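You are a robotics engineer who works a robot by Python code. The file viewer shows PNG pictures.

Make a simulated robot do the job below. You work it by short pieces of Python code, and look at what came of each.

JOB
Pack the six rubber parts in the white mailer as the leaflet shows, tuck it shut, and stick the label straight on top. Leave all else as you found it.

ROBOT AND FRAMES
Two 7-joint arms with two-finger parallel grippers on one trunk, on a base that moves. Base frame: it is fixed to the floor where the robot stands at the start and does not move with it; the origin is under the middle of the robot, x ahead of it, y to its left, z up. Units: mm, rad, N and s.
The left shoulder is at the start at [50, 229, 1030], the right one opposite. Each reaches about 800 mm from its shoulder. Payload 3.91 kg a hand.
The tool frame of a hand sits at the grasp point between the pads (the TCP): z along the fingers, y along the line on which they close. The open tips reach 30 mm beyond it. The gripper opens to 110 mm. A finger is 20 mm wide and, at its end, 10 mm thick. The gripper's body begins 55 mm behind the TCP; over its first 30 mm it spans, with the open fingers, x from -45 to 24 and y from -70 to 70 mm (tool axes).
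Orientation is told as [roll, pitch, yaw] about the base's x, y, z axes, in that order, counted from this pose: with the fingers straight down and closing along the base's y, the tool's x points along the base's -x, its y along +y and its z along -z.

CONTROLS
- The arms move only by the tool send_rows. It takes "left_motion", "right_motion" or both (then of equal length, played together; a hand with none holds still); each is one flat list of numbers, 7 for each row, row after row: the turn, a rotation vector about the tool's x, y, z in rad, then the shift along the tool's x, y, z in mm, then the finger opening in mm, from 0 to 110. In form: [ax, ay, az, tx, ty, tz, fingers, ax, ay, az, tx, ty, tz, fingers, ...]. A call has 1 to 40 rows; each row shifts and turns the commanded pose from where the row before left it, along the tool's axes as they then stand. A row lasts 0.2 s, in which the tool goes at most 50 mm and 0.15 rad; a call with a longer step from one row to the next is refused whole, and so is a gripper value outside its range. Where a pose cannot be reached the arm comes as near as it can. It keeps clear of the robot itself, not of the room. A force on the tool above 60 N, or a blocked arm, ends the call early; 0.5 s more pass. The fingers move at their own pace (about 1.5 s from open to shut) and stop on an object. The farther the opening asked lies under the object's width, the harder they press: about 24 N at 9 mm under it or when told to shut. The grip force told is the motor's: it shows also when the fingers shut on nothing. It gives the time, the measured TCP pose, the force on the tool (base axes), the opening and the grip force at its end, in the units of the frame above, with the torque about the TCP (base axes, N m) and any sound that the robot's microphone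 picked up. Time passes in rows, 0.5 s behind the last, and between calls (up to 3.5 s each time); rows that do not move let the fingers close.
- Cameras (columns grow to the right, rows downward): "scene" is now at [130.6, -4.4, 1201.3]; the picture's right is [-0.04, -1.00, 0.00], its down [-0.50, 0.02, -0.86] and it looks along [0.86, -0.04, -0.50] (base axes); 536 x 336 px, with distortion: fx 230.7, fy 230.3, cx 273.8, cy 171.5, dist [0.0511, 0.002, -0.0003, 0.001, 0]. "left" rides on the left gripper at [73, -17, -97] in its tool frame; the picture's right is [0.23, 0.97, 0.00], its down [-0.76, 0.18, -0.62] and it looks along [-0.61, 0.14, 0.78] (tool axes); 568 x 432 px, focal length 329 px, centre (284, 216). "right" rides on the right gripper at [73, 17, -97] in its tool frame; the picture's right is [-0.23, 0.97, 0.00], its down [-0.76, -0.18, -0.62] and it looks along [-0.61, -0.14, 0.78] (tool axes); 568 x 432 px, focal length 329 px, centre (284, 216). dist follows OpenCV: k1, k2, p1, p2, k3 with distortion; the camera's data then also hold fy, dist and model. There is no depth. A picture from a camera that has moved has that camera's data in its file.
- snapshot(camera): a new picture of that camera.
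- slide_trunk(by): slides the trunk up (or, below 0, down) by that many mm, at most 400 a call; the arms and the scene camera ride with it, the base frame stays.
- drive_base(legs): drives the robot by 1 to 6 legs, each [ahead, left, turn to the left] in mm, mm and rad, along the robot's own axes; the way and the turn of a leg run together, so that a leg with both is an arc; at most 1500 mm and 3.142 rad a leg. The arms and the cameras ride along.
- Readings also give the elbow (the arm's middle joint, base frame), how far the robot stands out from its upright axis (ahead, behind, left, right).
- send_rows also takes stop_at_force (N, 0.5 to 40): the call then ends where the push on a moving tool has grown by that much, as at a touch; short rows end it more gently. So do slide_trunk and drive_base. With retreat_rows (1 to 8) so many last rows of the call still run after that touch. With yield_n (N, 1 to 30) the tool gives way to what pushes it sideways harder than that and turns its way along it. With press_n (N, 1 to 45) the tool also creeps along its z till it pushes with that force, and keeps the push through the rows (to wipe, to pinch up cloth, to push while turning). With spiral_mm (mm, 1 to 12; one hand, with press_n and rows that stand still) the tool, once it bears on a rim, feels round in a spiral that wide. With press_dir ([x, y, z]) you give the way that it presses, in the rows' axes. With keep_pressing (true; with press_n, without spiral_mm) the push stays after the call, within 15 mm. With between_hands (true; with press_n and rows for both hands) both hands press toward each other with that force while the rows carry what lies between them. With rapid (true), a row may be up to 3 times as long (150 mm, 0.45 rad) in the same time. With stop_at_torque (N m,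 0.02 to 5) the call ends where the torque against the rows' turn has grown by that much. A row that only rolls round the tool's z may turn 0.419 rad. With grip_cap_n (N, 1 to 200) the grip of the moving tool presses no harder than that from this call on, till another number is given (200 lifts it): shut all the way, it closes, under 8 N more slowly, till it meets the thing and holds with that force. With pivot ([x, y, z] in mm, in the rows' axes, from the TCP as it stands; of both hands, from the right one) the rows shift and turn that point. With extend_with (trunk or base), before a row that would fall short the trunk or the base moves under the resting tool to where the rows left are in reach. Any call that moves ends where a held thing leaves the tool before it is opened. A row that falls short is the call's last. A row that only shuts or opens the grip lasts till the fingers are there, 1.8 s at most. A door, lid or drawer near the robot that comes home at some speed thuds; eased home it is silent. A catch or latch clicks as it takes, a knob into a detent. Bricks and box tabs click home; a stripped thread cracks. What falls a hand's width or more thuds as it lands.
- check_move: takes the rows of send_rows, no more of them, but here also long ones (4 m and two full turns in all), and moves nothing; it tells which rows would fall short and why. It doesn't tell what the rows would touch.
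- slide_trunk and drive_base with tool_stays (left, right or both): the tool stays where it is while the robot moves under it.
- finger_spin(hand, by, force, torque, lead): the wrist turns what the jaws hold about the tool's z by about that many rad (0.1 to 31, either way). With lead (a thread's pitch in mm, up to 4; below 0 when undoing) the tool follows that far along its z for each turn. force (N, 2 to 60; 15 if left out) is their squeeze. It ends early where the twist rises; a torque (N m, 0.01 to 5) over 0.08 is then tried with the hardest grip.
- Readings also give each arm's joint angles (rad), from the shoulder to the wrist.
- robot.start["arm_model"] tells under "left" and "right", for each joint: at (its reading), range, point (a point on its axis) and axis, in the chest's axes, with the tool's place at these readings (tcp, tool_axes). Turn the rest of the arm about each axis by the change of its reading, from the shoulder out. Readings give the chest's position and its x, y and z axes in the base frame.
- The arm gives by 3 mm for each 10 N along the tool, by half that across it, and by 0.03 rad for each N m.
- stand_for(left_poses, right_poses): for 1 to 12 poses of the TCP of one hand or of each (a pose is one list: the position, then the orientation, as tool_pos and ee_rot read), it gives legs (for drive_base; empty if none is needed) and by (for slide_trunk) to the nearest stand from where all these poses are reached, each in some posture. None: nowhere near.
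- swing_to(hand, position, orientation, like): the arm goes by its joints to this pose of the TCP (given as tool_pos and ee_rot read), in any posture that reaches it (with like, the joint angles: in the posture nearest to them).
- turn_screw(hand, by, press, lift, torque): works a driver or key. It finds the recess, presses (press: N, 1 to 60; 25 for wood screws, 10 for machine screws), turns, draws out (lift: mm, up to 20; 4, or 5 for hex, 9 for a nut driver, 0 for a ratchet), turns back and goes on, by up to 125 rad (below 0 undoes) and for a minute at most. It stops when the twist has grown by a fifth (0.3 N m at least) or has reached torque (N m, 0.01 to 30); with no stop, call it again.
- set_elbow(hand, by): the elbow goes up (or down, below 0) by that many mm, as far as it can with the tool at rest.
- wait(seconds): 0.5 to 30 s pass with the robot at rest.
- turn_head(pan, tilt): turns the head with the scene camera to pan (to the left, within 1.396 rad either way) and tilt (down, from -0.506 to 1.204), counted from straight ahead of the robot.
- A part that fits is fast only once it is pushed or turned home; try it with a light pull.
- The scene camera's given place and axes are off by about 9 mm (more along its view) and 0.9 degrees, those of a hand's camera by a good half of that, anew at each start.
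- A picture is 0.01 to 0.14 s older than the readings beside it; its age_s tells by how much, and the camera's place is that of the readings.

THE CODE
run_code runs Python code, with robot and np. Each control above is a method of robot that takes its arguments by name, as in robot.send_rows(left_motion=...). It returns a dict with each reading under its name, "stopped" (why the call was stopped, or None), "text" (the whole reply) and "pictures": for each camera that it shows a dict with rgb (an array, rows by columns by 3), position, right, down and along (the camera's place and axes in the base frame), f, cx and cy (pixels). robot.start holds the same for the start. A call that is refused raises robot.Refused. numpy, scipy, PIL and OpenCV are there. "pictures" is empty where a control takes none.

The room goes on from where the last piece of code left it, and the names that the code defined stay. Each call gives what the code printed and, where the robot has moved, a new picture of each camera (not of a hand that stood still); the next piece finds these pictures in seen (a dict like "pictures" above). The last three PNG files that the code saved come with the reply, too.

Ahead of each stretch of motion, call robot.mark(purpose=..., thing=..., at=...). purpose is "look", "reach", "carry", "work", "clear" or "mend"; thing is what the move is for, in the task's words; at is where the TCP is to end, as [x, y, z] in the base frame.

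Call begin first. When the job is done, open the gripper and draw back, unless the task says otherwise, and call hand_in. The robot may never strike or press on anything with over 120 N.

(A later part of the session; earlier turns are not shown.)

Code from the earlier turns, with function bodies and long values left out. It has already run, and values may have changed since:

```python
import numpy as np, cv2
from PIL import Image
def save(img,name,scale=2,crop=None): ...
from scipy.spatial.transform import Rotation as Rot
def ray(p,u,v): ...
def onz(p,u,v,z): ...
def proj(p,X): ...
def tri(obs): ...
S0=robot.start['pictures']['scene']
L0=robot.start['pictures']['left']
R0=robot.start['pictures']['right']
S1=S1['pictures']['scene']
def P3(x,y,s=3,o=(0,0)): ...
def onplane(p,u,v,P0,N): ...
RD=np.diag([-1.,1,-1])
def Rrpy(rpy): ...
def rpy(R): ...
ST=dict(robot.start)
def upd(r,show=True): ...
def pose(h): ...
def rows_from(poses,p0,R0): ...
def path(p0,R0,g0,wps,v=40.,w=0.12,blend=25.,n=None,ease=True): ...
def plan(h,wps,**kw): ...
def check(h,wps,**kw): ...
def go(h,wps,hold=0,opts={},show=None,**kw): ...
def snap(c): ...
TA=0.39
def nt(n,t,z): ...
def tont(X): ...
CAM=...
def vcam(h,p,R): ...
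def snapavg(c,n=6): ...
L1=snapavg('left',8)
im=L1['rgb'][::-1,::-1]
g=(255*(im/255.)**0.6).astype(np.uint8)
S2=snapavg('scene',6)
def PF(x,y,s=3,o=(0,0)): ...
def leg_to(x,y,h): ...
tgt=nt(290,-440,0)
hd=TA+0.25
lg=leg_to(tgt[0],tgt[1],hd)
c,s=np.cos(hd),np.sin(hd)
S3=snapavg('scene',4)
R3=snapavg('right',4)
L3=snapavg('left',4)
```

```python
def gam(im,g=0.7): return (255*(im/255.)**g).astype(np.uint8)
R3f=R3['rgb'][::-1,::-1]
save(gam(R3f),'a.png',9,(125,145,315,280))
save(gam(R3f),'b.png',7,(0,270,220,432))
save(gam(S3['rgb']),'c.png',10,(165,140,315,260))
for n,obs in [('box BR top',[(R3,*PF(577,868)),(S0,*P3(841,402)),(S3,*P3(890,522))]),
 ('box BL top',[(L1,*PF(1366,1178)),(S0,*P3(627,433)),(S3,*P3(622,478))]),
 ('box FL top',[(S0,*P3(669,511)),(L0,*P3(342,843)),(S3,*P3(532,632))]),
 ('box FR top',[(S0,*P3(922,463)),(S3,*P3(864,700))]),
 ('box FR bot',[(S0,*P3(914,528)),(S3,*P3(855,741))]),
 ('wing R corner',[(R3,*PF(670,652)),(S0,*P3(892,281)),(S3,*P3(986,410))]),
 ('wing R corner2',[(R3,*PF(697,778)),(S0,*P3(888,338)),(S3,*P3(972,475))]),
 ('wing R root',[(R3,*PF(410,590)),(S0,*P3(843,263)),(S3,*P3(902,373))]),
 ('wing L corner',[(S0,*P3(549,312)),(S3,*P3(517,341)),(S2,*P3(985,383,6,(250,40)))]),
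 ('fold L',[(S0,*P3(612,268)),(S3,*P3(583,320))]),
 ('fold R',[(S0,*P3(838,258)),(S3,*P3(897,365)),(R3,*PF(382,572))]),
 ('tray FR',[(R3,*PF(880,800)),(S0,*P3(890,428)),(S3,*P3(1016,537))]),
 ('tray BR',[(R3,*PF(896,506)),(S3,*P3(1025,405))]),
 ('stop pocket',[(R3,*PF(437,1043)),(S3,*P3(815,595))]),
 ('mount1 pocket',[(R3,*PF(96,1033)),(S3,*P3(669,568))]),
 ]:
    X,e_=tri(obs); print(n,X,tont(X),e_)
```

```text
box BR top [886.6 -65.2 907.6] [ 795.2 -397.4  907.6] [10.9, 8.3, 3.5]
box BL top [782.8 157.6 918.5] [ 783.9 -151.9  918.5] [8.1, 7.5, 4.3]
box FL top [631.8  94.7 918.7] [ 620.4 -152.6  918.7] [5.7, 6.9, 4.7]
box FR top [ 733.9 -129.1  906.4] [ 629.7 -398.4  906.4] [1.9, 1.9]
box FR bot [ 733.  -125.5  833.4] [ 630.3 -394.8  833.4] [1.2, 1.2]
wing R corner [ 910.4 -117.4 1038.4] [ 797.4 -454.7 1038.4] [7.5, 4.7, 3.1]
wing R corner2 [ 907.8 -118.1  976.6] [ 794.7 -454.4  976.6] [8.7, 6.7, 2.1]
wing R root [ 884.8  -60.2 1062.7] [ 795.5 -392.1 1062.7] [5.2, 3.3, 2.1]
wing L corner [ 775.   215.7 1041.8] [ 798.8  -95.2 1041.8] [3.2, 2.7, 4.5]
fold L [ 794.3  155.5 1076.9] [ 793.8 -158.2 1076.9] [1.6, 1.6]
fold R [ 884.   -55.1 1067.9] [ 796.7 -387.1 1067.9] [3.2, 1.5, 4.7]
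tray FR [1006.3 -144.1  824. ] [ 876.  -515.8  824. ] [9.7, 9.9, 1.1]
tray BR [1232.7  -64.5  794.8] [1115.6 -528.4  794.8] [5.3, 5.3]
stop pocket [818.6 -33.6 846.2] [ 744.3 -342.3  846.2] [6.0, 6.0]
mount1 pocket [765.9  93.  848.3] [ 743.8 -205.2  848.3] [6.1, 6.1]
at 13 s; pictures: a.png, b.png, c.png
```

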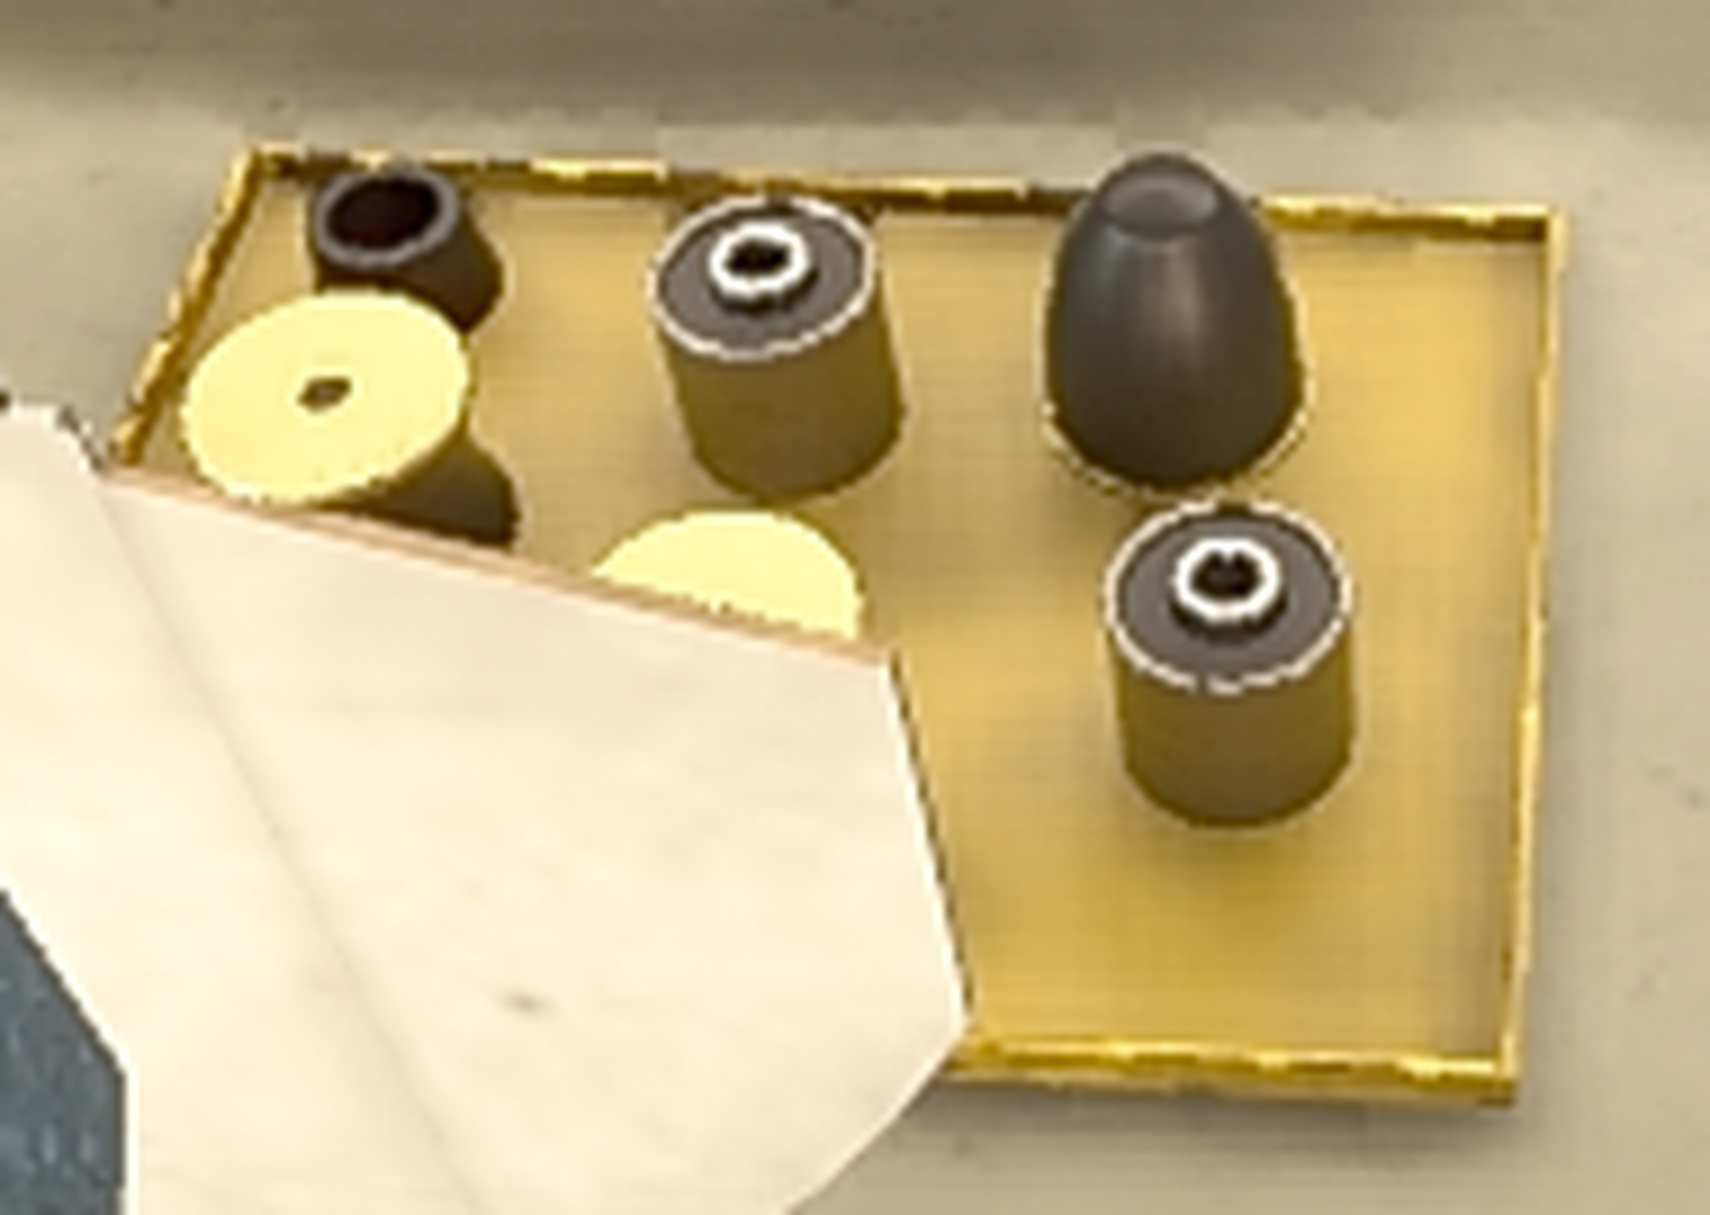

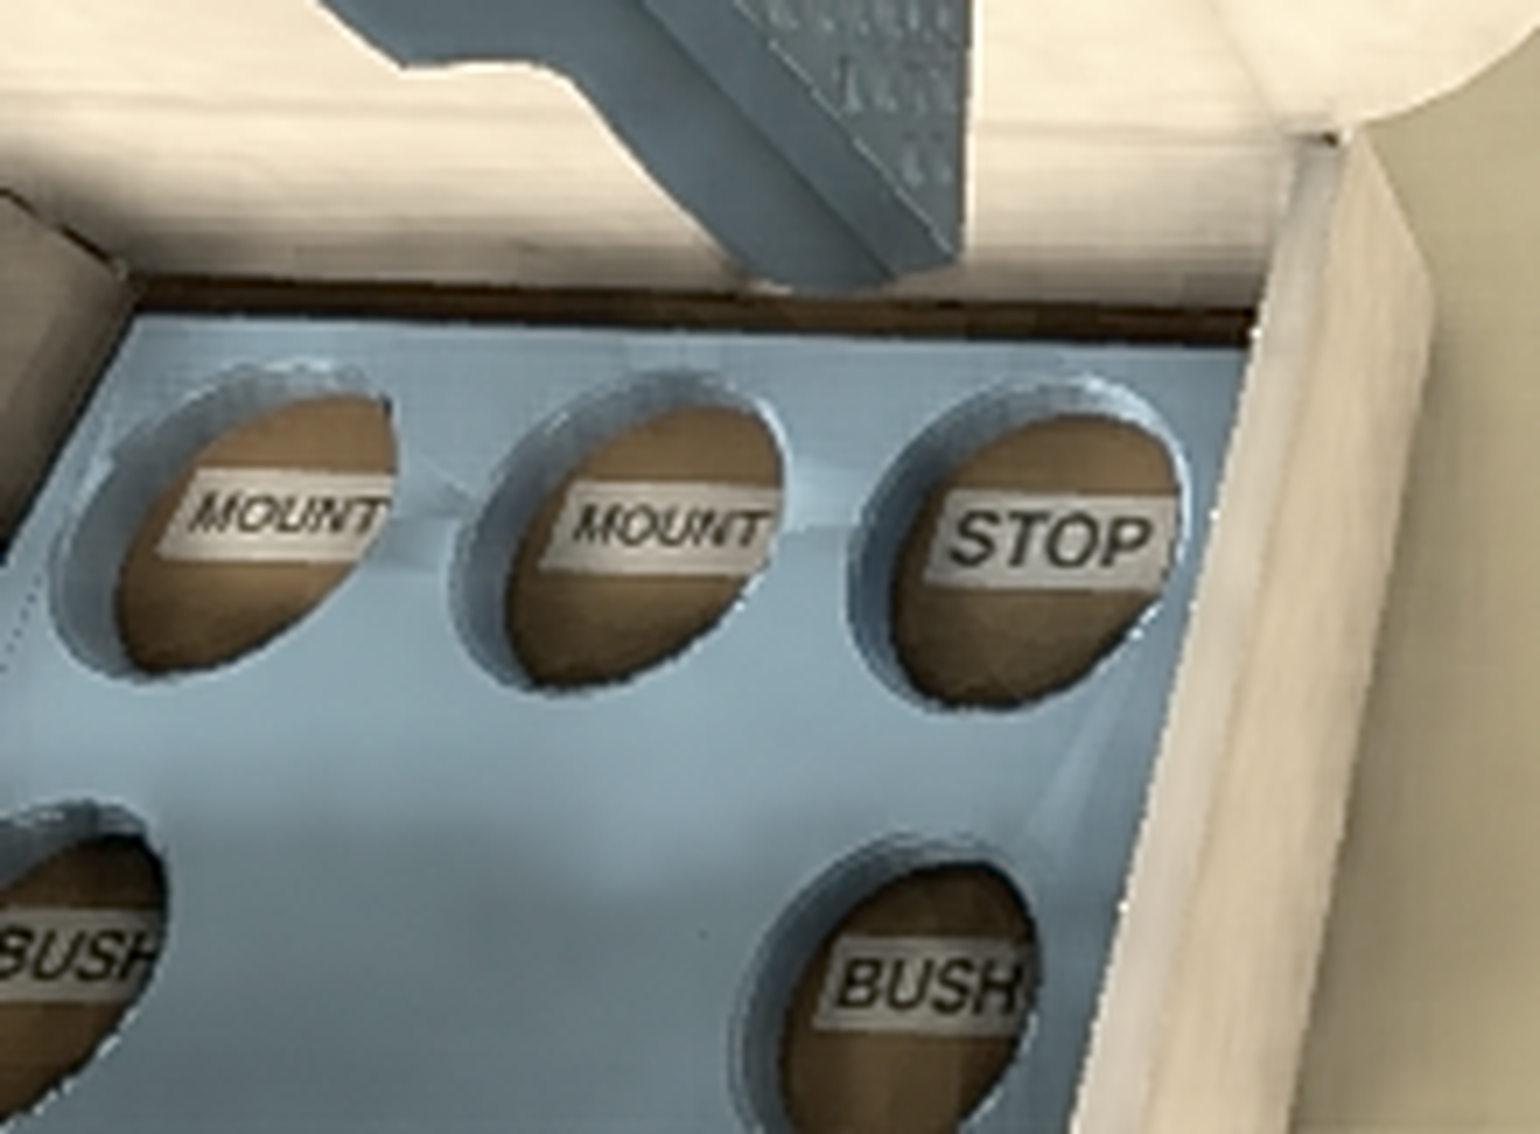

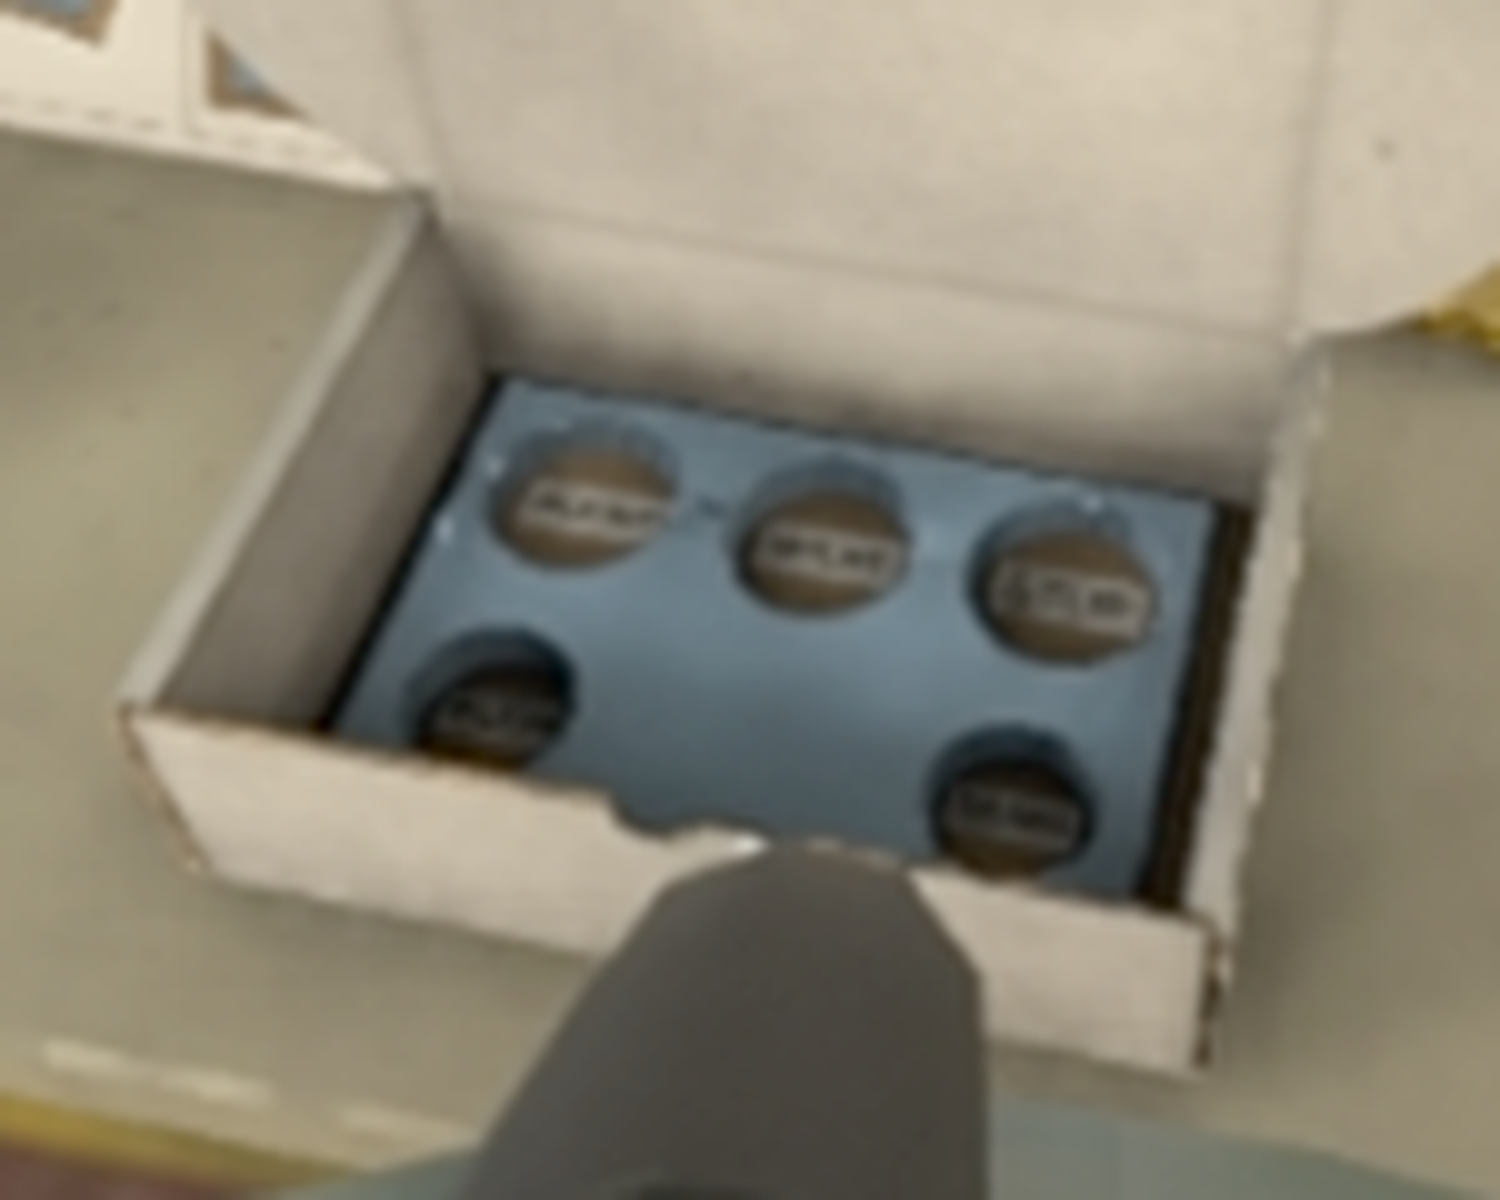

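```python
from PIL import ImageDraw
def overlay(p,name,pts=(),lines=(),scale=3,crop=None,flip=False,g=1.0):
    im=gam(p['rgb'],g); H,W=im.shape[:2]
    if flip: im=im[::-1,::-1]
    x0,y0,x1,y1=crop or (0,0,W,H)
    I=Image.fromarray(np.ascontiguousarray(im[y0:y1,x0:x1])).resize((int((x1-x0)*scale),int((y1-y0)*scale)),Image.BICUBIC); d=ImageDraw.Draw(I)
    def tp(X):
        uv=proj(p,X)
        if flip: uv=np.array([W-1,H-1])-uv
        return (uv-[x0,y0]+0.5)*scale-0.5
    for X in pts:
        u,v=tp(X)[0]; d.line([u-6,v,u+6,v],fill=(255,0,0));d.line([u,v-6,u,v+6],fill=(255,0,0))
    for Lx in lines:
        d.line([tuple(q) for q in tp(Lx)],fill=(0,255,0))
    I.save(name)
def fingerlines(p,R,w):
    out=[]
    for s in(-1,1):
        out.append([p+R@np.array(q) for q in[(10,s*w/2,-50),(10,s*w/2,30),(-10,s*w/2,30),(-10,s*w/2,-50)]])
    return out
pr,Rr=pose('right');pl,Rl=pose('left')
overlay(R3,'a.png',lines=fingerlines(pr,Rr,109.7),g=0.6)
overlay(L3,'b.png',lines=fingerlines(pl,Rl,109.9),g=0.6)
for h,c in(('right',R3),('left',L3)):
    p,R=pose(h); print(h,R.T@(c['position']-p),np.round(R.T@c['right']*1000),np.round(R.T@c['down']*1000),np.round(R.T@c['along']*1000))
```

```text
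right [ 71.7  17.9 -96.5] [-225.  974.    1.] [-761. -176. -624.] [-608. -141.  781.]
left [ 73.2 -17.4 -97. ] [227. 974.  -1.] [-762.  177. -623.] [-607.  142.  782.]
at 13 s; pictures: a.png, b.png
```

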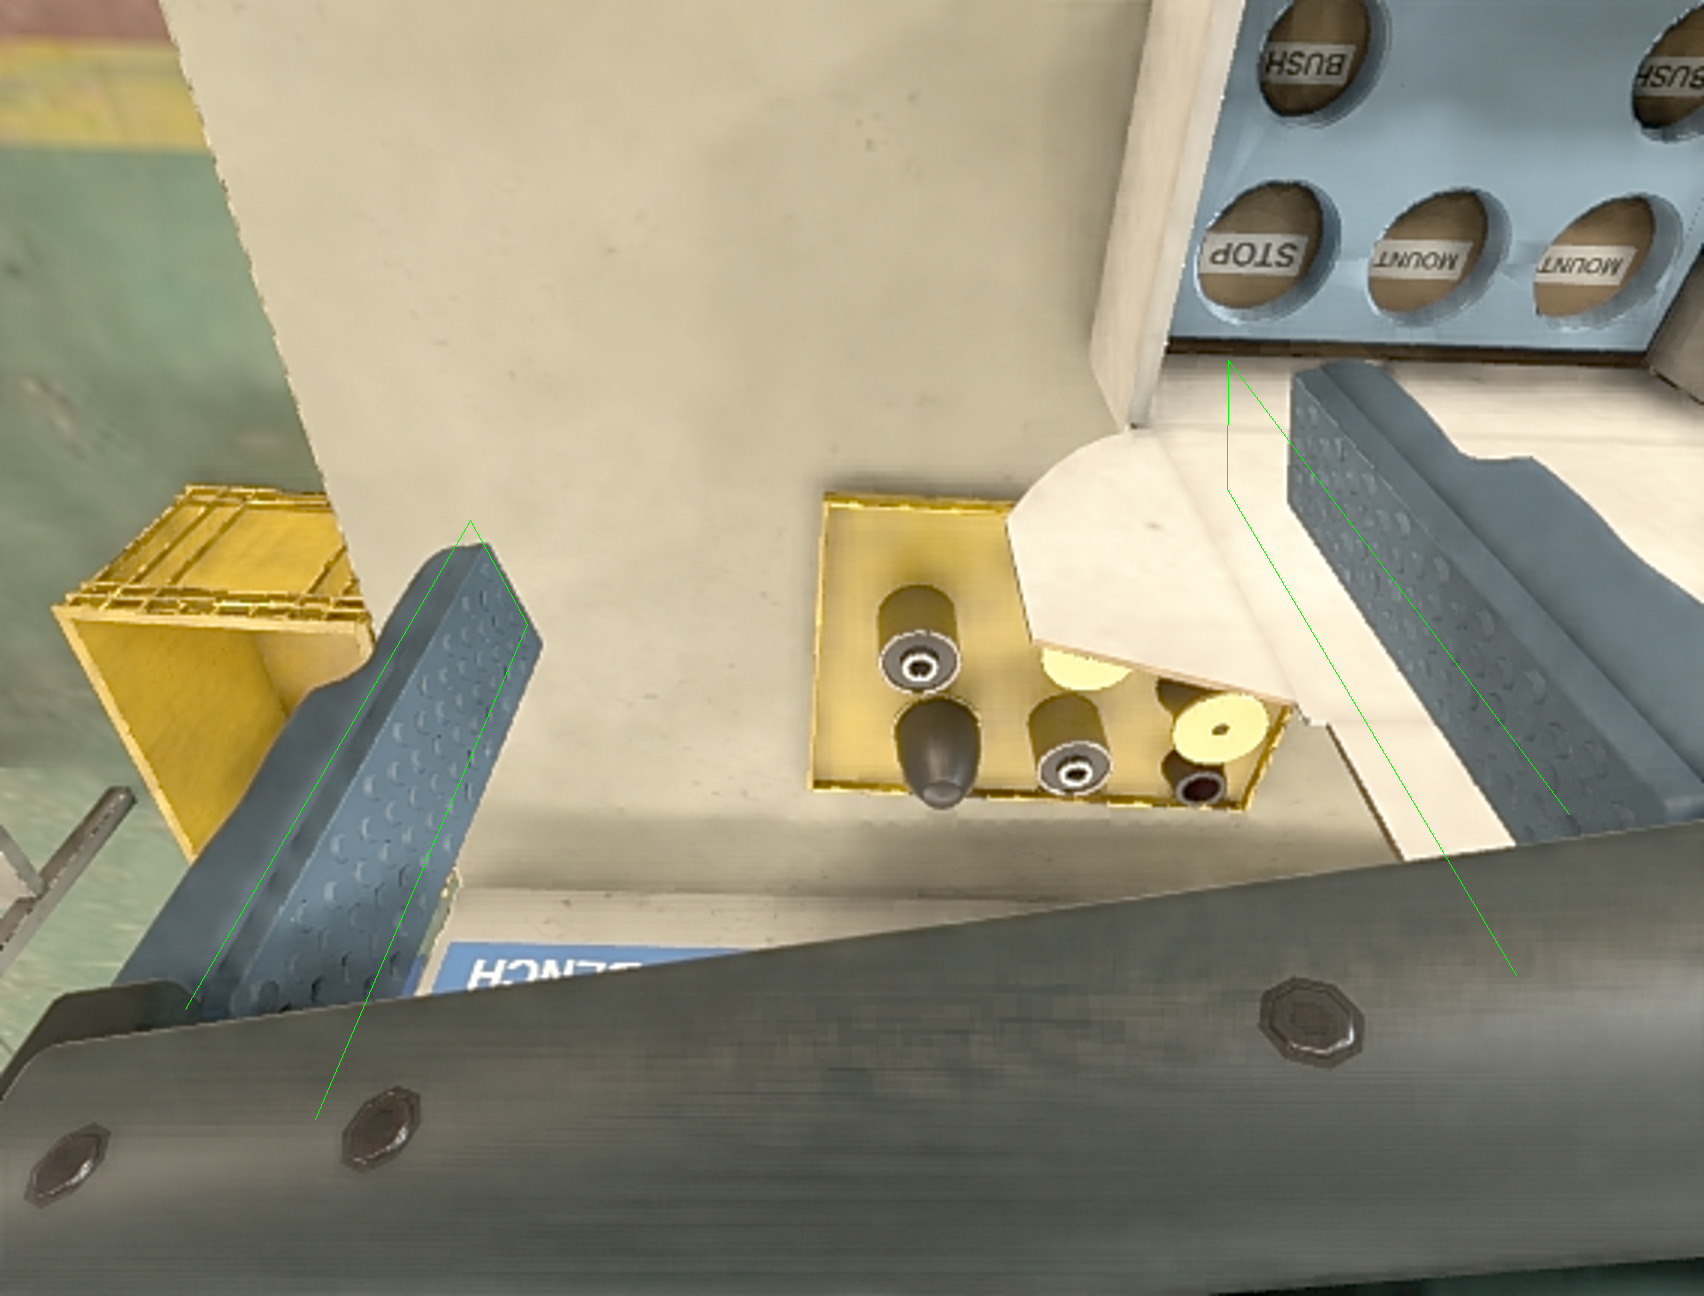

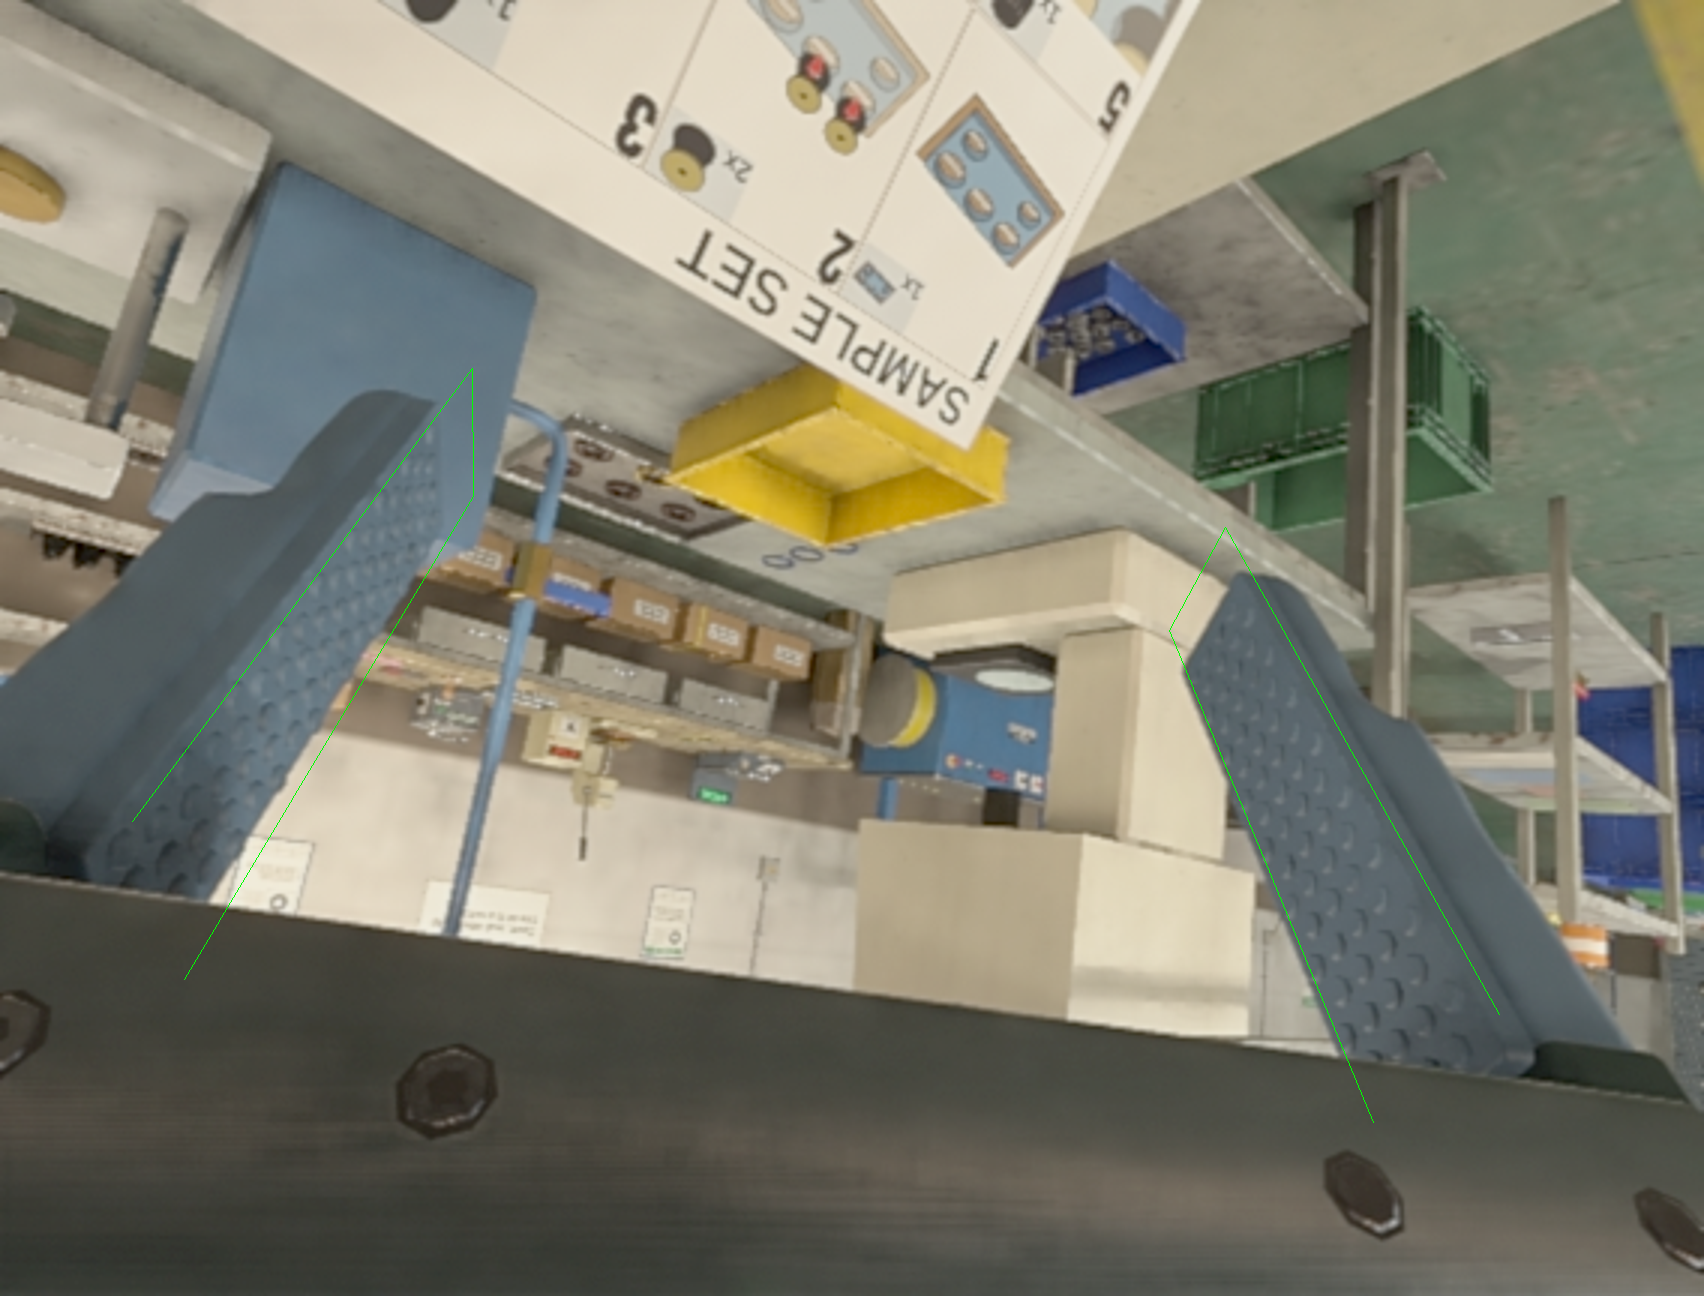

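```python
from scipy.optimize import least_squares
for p,c in((S0,'scene'),(S1,'scene'),(S2,'scene'),(S3,'scene'),(L0,'left'),(L1,'left'),(L3,'left'),(R0,'right'),(R3,'right')): p['cam']=c
CAL={c:np.zeros(6) for c in('scene','left','right')}
def axes(p):
    A=np.array([p['right'],p['down'],p['along']],float).T; U,_,Vt=np.linalg.svd(A); return U@Vt
def cor(p,cal=None):
    d=(cal or CAL)[p['cam']]; A=axes(p); A2=A@Rot.from_rotvec(d[3:]/1000).as_matrix()
    q=dict(p); q['position']=np.array(p['position'])+A@d[:3]; q['right'],q['down'],q['along']=A2.T; return q
def toolpose(p):
    c=CAM[p['cam']]; A=axes(dict(right=c[1],down=c[2],along=c[3])); R=axes(p)@A.T; return np.array(p['position'])-R@c[0],R
def snap(c):
    p=robot.snapshot(camera=c)['pictures'][c]; p['cam']=c; return p
OBS={} # name -> list of (pic,u,v,sigma)
def add(n,*o,s=1.0):
    OBS.setdefault(n,[]); OBS[n]+=[(p,uv[0],uv[1],s) for p,uv in o]
add('boxBRtop',(R3,PF(577,868)),(S0,P3(841,402)),(S3,P3(890,522)))
add('boxBLtop',(L1,PF(1366,1178)),(S0,P3(627,433)),(S3,P3(622,478)),(S2,P3(1015,695,6,(250,40))))
add('boxFLtop',(S0,P3(669,511)),(L0,P3(342,843)),(S3,P3(125,705,10,(165,140))),(S2,P3(1088,897,6,(250,40))))
add('T_boxFL',(S0,P3(676,585)),(L0,P3(418,698)),(S2,P3(1018,1050,6,(250,40))),(S3,P3(205,872,10,(165,140))))
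add('boxFRtop',(S0,P3(922,463)),(S3,P3(1215,925,10,(165,140))))
add('T_boxFR',(S0,P3(914,528)),(S3,P3(1203,1075,10,(165,140))))
add('T_boxBR',(R3,PF(1432,280,7,(0,270))),s=2)
add('wingR1',(R3,PF(890,660,9,(125,145))),(S0,P3(578,135,10,(240,80))),(S3,P3(986,410)))
add('wingR2',(R3,PF(968,1020,9,(125,145))),(S0,P3(562,320,10,(240,80))),(S3,P3(972,475)))
add('wingL1',(S0,P3(549,312)),(S3,P3(517,341)),(S2,P3(985,383,6,(250,40))))
add('T_trayFR',(R3,PF(1512,1105,9,(125,145))),(S0,P3(572,622,10,(240,80))),(S3,P3(1016,537)))
add('trayBR',(R3,PF(1565,208,9,(125,145))),(S3,P3(1025,405)))
add('leafTL',(S3,P3(281,110)),(L1,PF(556,445)),(L3,P3(968,450)),(S2,P3(345,145,6,(250,40))))
add('leafTR',(S3,P3(716,169)),(L1,PF(1372,566)),(S0,P3(604,211)),(S2,P3(1190,182,6,(250,40))))
add('leafBL',(S3,P3(326,428)),(L1,PF(388,1060)),(L0,P3(1292,947)),s=1.5)
add('labFL',(S0,P3(70,655)),(L0,P3(1420,666)),(S2,P3(120,748,6,(250,40))),(S3,P3(60,575)))
add('labFR',(S0,P3(238,620)),(L0,P3(1168,691)),(S2,P3(297,782,6,(250,40))),(S3,P3(155,594)))
add('labBR',(L1,PF(446,1210)),(S0,P3(270,534)),(L0,P3(1157,917)),(S2,P3(355,660,6,(250,40))),(S3,P3(270,484)))
add('labBL',(L1,PF(181,1163)),(S2,P3(195,641,6,(250,40))),(S3,P3(181,470)))
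add('T_blockFR',(S0,P3(320,662)),(L0,P3(1068,645)),(S2,P3(345,885,6,(250,40))),(S3,P3(270,612)),s=1.5)
add('blockBRtop',(L1,PF(552,1162)),(S0,P3(308,518)),(S2,P3(405,652,6,(250,40))),(L0,P3(1100,955)),(S3,P3(311,468)),s=1.5)
add('STOPlab_FL',(R3,PF(925,583,7,(0,270))),(S3,P3(985,615,10,(165,140))))
add('M2lab_FL',(R3,PF(538,568,7,(0,270))),(S3,P3(750,562,10,(165,140))))
add('M1lab_FL',(R3,PF(157,557,7,(0,270))),(S3,P3(518,522,10,(165,140))))
add('insBL',(R3,PF(135,316,7,(0,270))),(S3,P3(505,376,10,(165,140))))
add('T_backR',(S0,P3(675,348,10,(240,80))),(R3,PF(1245,410)),(S3,P3(1215,385)),s=3)
# finger tip corners: (cam, sx, sy, width, u, v)
FOBS=[('right',1,-1,109.7,*P3(487,543)),('right',-1,-1,109.7,*P3(543,645)),('right',1,1,109.7,*P3(1291,375)),('right',-1,1,109.7,*P3(1288,503)),
      ('left',1,-1,109.9,*P3(440,404)),('left',-1,-1,109.9,*P3(443,530)),('left',1,1,109.9,*P3(1241,572)),('left',-1,1,109.9,*P3(1184,668))]
EXTRA=[]
def BA(verbose=True,zt0=845.):
    names=list(OBS); X0=[]
    for n in names:
        o=OBS[n]
        X0.append(PT[n] if n in PT else (tri([(cor(p),u,v) for p,u,v,s in o])[0] if len(o)>1 else onz(cor(o[0][0]),o[0][1],o[0][2],zt0)))
    x0=np.concatenate([CAL['scene'],CAL['left'],CAL['right'],[zt0,24,10],np.ravel(X0)])
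    pics={id(p):p for n in names for p,_,_,_ in OBS[n]}
    tc={}
    for h in('left','right'): tc[h]=vcam(h,np.zeros(3),np.eye(3)); tc[h]['cam']=h
    def f(x,det=False):
        cal={'scene':x[:6],'left':x[6:12],'right':x[12:18]}; zt,tz,tx=x[18:21]; X=x[21:].reshape(-1,3)
        cp={k:cor(p,cal) for k,p in pics.items()}; res=[];D={}
        for n,Xi in zip(names,X):
            D[n]=[]
            for p,u,v,s in OBS[n]:
                e=proj(cp[id(p)],Xi)[0]-[u,v]; res+=list(e/s); D[n].append(np.round(e,1).tolist())
            if n.startswith('T_'): res.append((Xi[2]-zt)/1.0)
        D['F']=[]
        for h,sx,sy,w,u,v in FOBS:
            e=proj(cor(tc[h],cal),[sx*tx,sy*w/2,tz])[0]-[u,v]; res+=list(e/0.7); D['F'].append(np.round(e,1).tolist())
        res+=list(x[:6]/np.array([5,5,8,9,9,9]))+list(x[6:12]/np.array([3,3,4,5,5,5]))+list(x[12:18]/np.array([3,3,4,5,5,5]))+[(tz-26)/5,(tx-10)/1]
        PX=dict(zip(names,X))
        for fn in EXTRA: res+=list(fn(PX,zt))
        return D if det else np.array(res)
    sol=least_squares(f,x0,loss='soft_l1',f_scale=1.5); x=sol.x
    CAL.update(scene=x[:6],left=x[6:12],right=x[12:18]); PT.update(zip(names,x[21:].reshape(-1,3)))
    sd=np.sqrt(np.diag(np.linalg.inv(sol.jac.T@sol.jac)))
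    print('cal',CAL,'\nsd',sd[:21],'\ntable,tipz,tipx',x[18:21])
    if verbose:
        D=f(x,True)
        for i,n in enumerate(names):
            if verbose is True or any(k in n for k in verbose): print(n,tont(PT[n]),sd[21+3*i:24+3*i],D[n])
        print(D['F'])
    return x
PT={}
x=BA()
```

```text
cal {'scene': array([ 5.2, 10.2,  0.7,  0.2, 17.3, -8.9]), 'left': array([-0.5, -3.9,  5.5,  2.6,  7.2, -1.9]), 'right': array([-3. , -0.2,  5.7,  2.2, -4.7, -2.2])} 
sd [2.4 2.5 1.3 3.7 3.2 1.6 0.6 1.  1.  4.  3.8 2.  0.8 1.  1.1 4.1 4.6 2.2 2.3 1.3 0.1] 
table,tipz,tipx [824.   26.    9.4]
boxBRtop [ 792.6 -411.3  899.8] [2.2 2.1 4.1] [[0.3, 0.2], [0.6, 0.4], [0.2, 0.1]]
boxBLtop [ 797.7 -162.7  896.8] [3.  1.4 2.4] [[-0.4, 0.2], [-0.0, 1.6], [-0.1, -0.8], [-0.6, 0.2]]
boxFLtop [ 626.4 -163.8  899.7] [2.  1.3 2.2] [[0.6, -0.3], [0.6, -0.2], [-0.3, 0.4], [0.8, -0.4]]
T_boxFL [ 625.2 -162.5  824.2] [2.  1.4 2.2] [[0.5, -0.4], [0.3, 0.2], [-0.2, 0.7], [-0.0, 0.3]]
boxFRtop [ 626.3 -412.5  896.9] [3.5 2.2 4.4] [[-0.6, -0.3], [0.2, 0.4]]
T_boxFR [ 625.6 -412.9  823.9] [2.7 2.2 2.5] [[0.2, -0.7], [-0.3, 0.1]]
T_boxBR [ 799.1 -410.5  824. ] [3.1 3.2 2.5] [[0.0, -0.0]]
wingR1 [ 791.8 -466.3 1035.1] [2.3 1.7 3.3] [[-0.0, 0.0], [-0.4, -0.4], [0.0, 0.3]]
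wingR2 [ 790.9 -466.6  973.4] [2.3 1.7 3.7] [[-0.2, -0.1], [0.2, 0.0], [-0.5, -0.4]]
wingL1 [ 793.8 -110.  1033.5] [3.3 2.3 2.5] [[-0.3, -1.2], [0.2, 0.4], [-0.1, 0.5]]
T_trayFR [ 867.1 -528.6  824. ] [2.5 1.9 2.5] [[-0.4, -0.0], [0.5, -0.3], [-1.5, -0.2]]
trayBR [1070.4 -536.5  830.4] [23.4  7.6 21.5] [[-0.1, -0.2], [-0.2, -0.3]]
leafTL [1004.7  214.3 1087.6] [2.9 3.1 2.2] [[-1.6, 0.1], [0.0, -0.1], [-0.8, -0.3], [-0.0, 0.2]]
leafTR [1006.6 -206.2 1086.9] [4.2 1.8 2.2] [[-0.1, -0.1], [0.1, -0.1], [0.1, -0.1], [0.3, 0.1]]
leafBL [858.8 215.2 824.8] [5.2 6.  5.7] [[-0.3, -0.1], [-0.4, -0.1], [0.4, -0.2]]
labFL [605.3 199.9 895.4] [1.6 2.1 2.4] [[0.0, -0.5], [0.4, -0.3], [0.6, -0.0], [0.3, 0.2]]
labFR [603.6 122.8 895.7] [1.6 1.6 2.3] [[0.2, -0.2], [0.1, 0.0], [-0.2, 0.2], [-0.0, 0.1]]
labBR [718.1 123.6 897.2] [2.2 2.  2.7] [[-0.7, 0.3], [-0.2, -0.4], [0.6, -0.5], [0.1, 1.0], [-0.7, 0.6]]
labBL [716.8 200.2 897.9] [2.4 4.1 3.7] [[0.5, 0.3], [1.3, -0.1], [0.7, 0.7]]
T_blockFR [638.6 103.6 824.1] [2.1 2.1 2.4] [[0.3, -0.4], [0.4, -0.1], [-0.0, 0.5], [0.3, 0.2]]
blockBRtop [742.5 102.8 895.8] [3.2 2.7 3.5] [[-0.5, 0.0], [-0.0, -1.1], [0.5, 0.4], [1.1, -0.2], [0.1, 1.1]]
STOPlab_FL [ 740.4 -332.6  826.3] [2.3 3.9 7.8] [[-0.1, -0.1], [-0.2, -0.3]]
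M2lab_FL [ 739.4 -267.3  831.9] [2.1 4.6 7.3] [[-0.0, -0.0], [-0.1, -0.1]]
M1lab_FL [ 739.1 -200.6  831.6] [2.  5.3 7.1] [[-0.1, -0.1], [-0.1, -0.2]]
insBL [ 776.4 -185.4  845.6] [2.3 6.  7.2] [[0.1, 0.1], [0.1, 0.2]]
T_backR [1175.4 -770.7  824. ] [10.4  5.5  2.5] [[-0.2, 0.4], [1.1, -0.9], [2.2, -1.5]]
[[0.1, 0.2], [-0.0, -0.0], [0.4, -0.0], [-0.4, -0.1], [0.1, -0.2], [-0.1, -0.5], [-0.0, 0.0], [-0.2, 1.0]]
at 13 s; pictures: none, as the robot has not moved
```

```python
C3=cor(R3)
def circ(c,r,n=40): 
    a=np.linspace(0,2*np.pi,n+1); return np.array(c)+r*np.stack([np.cos(a),np.sin(a),0*a],1)
def fitc(p,uvs,z):
    X=np.array([onz(p,u,v,z) for u,v in uvs]); A=np.c_[2*X[:,:2],np.ones(len(X))]; s=np.linalg.lstsq(A,(X[:,:2]**2).sum(1),rcond=None)[0]
    r=np.sqrt(s[2]+s[0]**2+s[1]**2); return np.array([s[0],s[1],z]),r,np.round(np.linalg.norm(X[:,:2]-s[:2],axis=1)-r,1)
A=lambda x,y:PF(x,y,9,(125,145))
for n,pts,zs in [('mountA top',[A(182,410),A(250,312),A(370,290),A(468,375),A(400,470),A(280,503)],(860,870,880)),
  ('mountB top',[A(595,570),A(660,522),A(740,510),A(820,540),A(860,610)],(860,870,880)),
  ('bushR top',[A(1105,600),A(1230,500),A(1352,595),A(1230,692)],(865,875,885)),
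  ('bushR bot',[A(1125,745),A(1170,810),A(1240,827),A(1310,805),A(1355,735)],(827,830)),
  ('bushM top',[A(648,285),A(770,195),A(877,265),A(750,360)],(865,875,885)),
  ('bushM bot',[A(690,445),A(730,490),A(790,500),A(865,475),A(905,410)],(827,830)),
  ('stop bot',[A(1040,405),A(1085,480),A(1165,502),A(1255,475),A(1310,400)],(827,)),
  ('stop top',[A(1100,205),A(1160,163),A(1222,200),A(1160,237)],(875,885,895)),
  ('boot top',[A(312,225),A(390,165),A(458,205),A(375,265)],(845,855,865)),
  ]:
    for z in zs:
        c,r_,e_=fitc(C3,pts,z); print(n,tont(c),round(2*r_,1),e_)
for n,uv in[('tray BL',A(250,148)),('tray BR',A(1565,208)),('tray FR',A(1520,1075))]: print(n,tont(onz(C3,*uv,834)))
B=lambda x,y:PF(x,y,7,(0,270))
for n,pts in [('M1',[B(50,590),B(150,415),B(300,360),B(398,460),B(320,615),B(150,685)]),('M2',[B(447,590),B(540,420),B(690,368),B(788,470),B(720,630),B(560,700)]),
   ('ST',[B(845,580),B(930,420),B(1075,375),B(1192,480),B(1130,650),B(980,714)]),('BR',[B(728,1060),B(800,890),B(930,832),B(1042,970),B(990,1110)])]:
    c,r_,e_=fitc(C3,pts,843); print(n,tont(c),round(2*r_,1),e_)
print(tont(ST['right_tool_pos']),tont(ST['left_tool_pos']),tont(ST['chest position']))
```

```text
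mountA top [ 984.2 -313.5  860. ] 51.4 [-1.3  1.  -0.1 -0.4  0.   0.8]
mountA top [ 975.  -318.8  870. ] 50.1 [-1.2  0.9 -0.1 -0.4  0.   0.7]
mountA top [ 965.8 -324.1  880. ] 48.7 [-1.2  0.9 -0.1 -0.4  0.   0.7]
mountB top [ 934.5 -392.   860. ] 48.7 [-0.3  0.5  0.1 -0.6  0.3]
mountB top [ 926.6 -395.3  870. ] 47.5 [-0.3  0.4  0.1 -0.6  0.3]
mountB top [ 918.6 -398.6  880. ] 46.2 [-0.3  0.4  0.1 -0.5  0.3]
bushR top [ 939.2 -478.7  865. ] 41.3 [-0.1  0.1 -0.1  0.1]
bushR top [ 931.  -479.8  875. ] 40.2 [-0.1  0.1 -0.1  0.1]
bushR top [ 922.9 -480.8  885. ] 39.1 [-0.1  0.  -0.1  0.1]
bushR bot [ 938.6 -479.   827. ] 40.7 [-0.   0.   0.1 -0.1  0. ]
bushR bot [ 936.4 -479.2  830. ] 40.4 [-0.   0.   0.1 -0.1  0. ]
bushM top [1011.1 -388.5  865. ] 42.0 [-0.3  0.3 -0.3  0.3]
bushM top [1001.1 -391.9  875. ] 40.9 [-0.3  0.3 -0.3  0.3]
bushM top [ 991.  -395.3  885. ] 39.8 [-0.3  0.3 -0.3  0.3]
bushM bot [1010.5 -388.6  827. ] 41.3 [-0.1  0.1 -0.  -0.1  0.1]
bushM bot [1007.8 -389.5  830. ] 41.0 [-0.1  0.1 -0.  -0.1  0.1]
stop bot [1018.3 -460.7  827. ] 52.1 [-0.2  0.1  0.3 -0.6  0.3]
stop top [1023.  -460.9  875. ] 20.9 [ 0.7 -0.6  0.6 -0.7]
stop top [1012.4 -462.4  885. ] 20.3 [ 0.6 -0.6  0.6 -0.7]
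stop top [1001.7 -464.   895. ] 19.8 [ 0.6 -0.6  0.6 -0.7]
boot top [1045.4 -305.2  845. ] 28.1 [-0.1  0.1 -0.1  0.1]
boot top [1035.  -310.5  855. ] 27.4 [-0.1  0.1 -0.1  0.1]
boot top [1024.6 -315.8  865. ] 26.7 [-0.1  0.1 -0.1  0.1]
tray BL [1075.1 -266.9  834. ]
tray BR [1067.  -536.1  834. ]
tray FR [ 866.9 -529.   834. ]
M1 [ 743.2 -217.7  843. ] 54.4 [-0.4  0.5 -0.1 -0.6  0.7 -0.3]
M2 [ 743.5 -285.3  843. ] 55.0 [-0.2  0.2  0.1 -0.4  0.4 -0.1]
ST [ 744.  -353.7  843. ] 57.0 [ 0.1  0.4 -0.6  0.1  0.5 -0.6]
BR [ 675.6 -353.3  843. ] 46.4 [-0.4  0.3  0.  -0.5  0.5]
[ 698.2 -514.9 1155.5] [ 754.2  -49.5 1289.9] [ 288.3 -444.1 1219.4]
at 13 s; pictures: none, as the robot has not moved
```

```python
def Rh(yaw,tilt=0.,roll=0.):
    """hand pointing down, yaw from the table normal, tilt = fingers lean forward"""
    return Rot.from_euler('xyz',[roll,-tilt,TA+yaw]).as_matrix()@RD
def P6(p,R): return [float(a) for a in list(p)+list(rpy(R))]
def standnt(r):
    x,y,h=ST['robot x, y, heading']
    for a,l,th in r['legs'] or []:
        if abs(th)>1e-6:
            V=np.array([[np.sin(th),-(1-np.cos(th))],[1-np.cos(th),np.sin(th)]])/th; a,l=V@[a,l]
        x+=np.cos(h)*a-np.sin(h)*l; y+=np.sin(h)*a+np.cos(h)*l; h+=th
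    return tont([x,y,0])[:2],round(h-TA,2),r['by']
for tl in(0.,0.2,0.35):
    ps=[P6(nt(1035,-310,862),Rh(0.7,tl)),P6(nt(975,-319,875),Rh(0.7,tl)),P6(nt(743,-218,875),Rh(0,tl)),P6(nt(675,-353,875),Rh(0,tl))]
    r=robot.stand_for(right_poses=ps); print(tl,r['text'],standnt(r))
for n_ in(1150,1250,1400):
    r=robot.stand_for(right_poses=[P6(nt(n_,-300,875),Rh(0.3,0))]); print(n_,r['text'],standnt(r))
c0,c1,c3=cor(S0),cor(S1),cor(S3)
for n,p,(x,y),z in [('edge L',c0,(0,815),824),('edge mid',c0,(600,640),824),('edge R',c0,(980,545),824),('left corner',c1,(610,535),824),('right corner',c3,(1385,940),824),('right edge',c3,(1300,650),824),('legR',c0,(1040,900),0),('legL',c1,(708,970),0),('legR',cor(R0),(730,476),0)]:
    print(n,tont(onz(p,*P3(x,y),z)))
print(ST['stands out'])
```

```text
0.0 legs: [[75.0, 0.0, 0.0], [0.0, 0.0, 0.524]]
by: -100.0 (array([ 361.2, -423.3]), 0.78, -100.0)
0.2 legs: [[75.0, 75.0, 0.0], [0.0, 0.0, 0.262]]
by: -100.0 (array([ 342.2, -350.7]), 0.52, -100.0)
0.35 legs: [[75.0, 0.0, 0.0], [0.0, 0.0, 0.524]]
by: -300.0 (array([ 361.2, -423.3]), 0.78, -300.0)
1150 legs: [[150.0, 150.0, 0.0], [0.0, 0.0, 1.047]]
by: -300.0 (array([ 395.8, -259.2]), 1.3, -300.0)
1250 legs: None
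by: None (array([ 288.6, -442.2]), 0.26, None)
1400 legs: None
by: None (array([ 288.6, -442.2]), 0.26, None)
edge L [564.8 241.7 824. ]
edge mid [575.8 -86.6 824. ]
edge R [ 567.5 -452.3  824. ]
left corner [575.8 394.2 824. ]
right corner [ 573.7 -768.8  824. ]
right edge [ 791.7 -772.3  824. ]
legR [ 599.1 -728.7    0. ]
legL [604.  364.8   0. ]
legR [ 599.6 -723.9    0. ]
[594.0, 295.0, 500.0, 499.0]
at 13 s; pictures: scene
```

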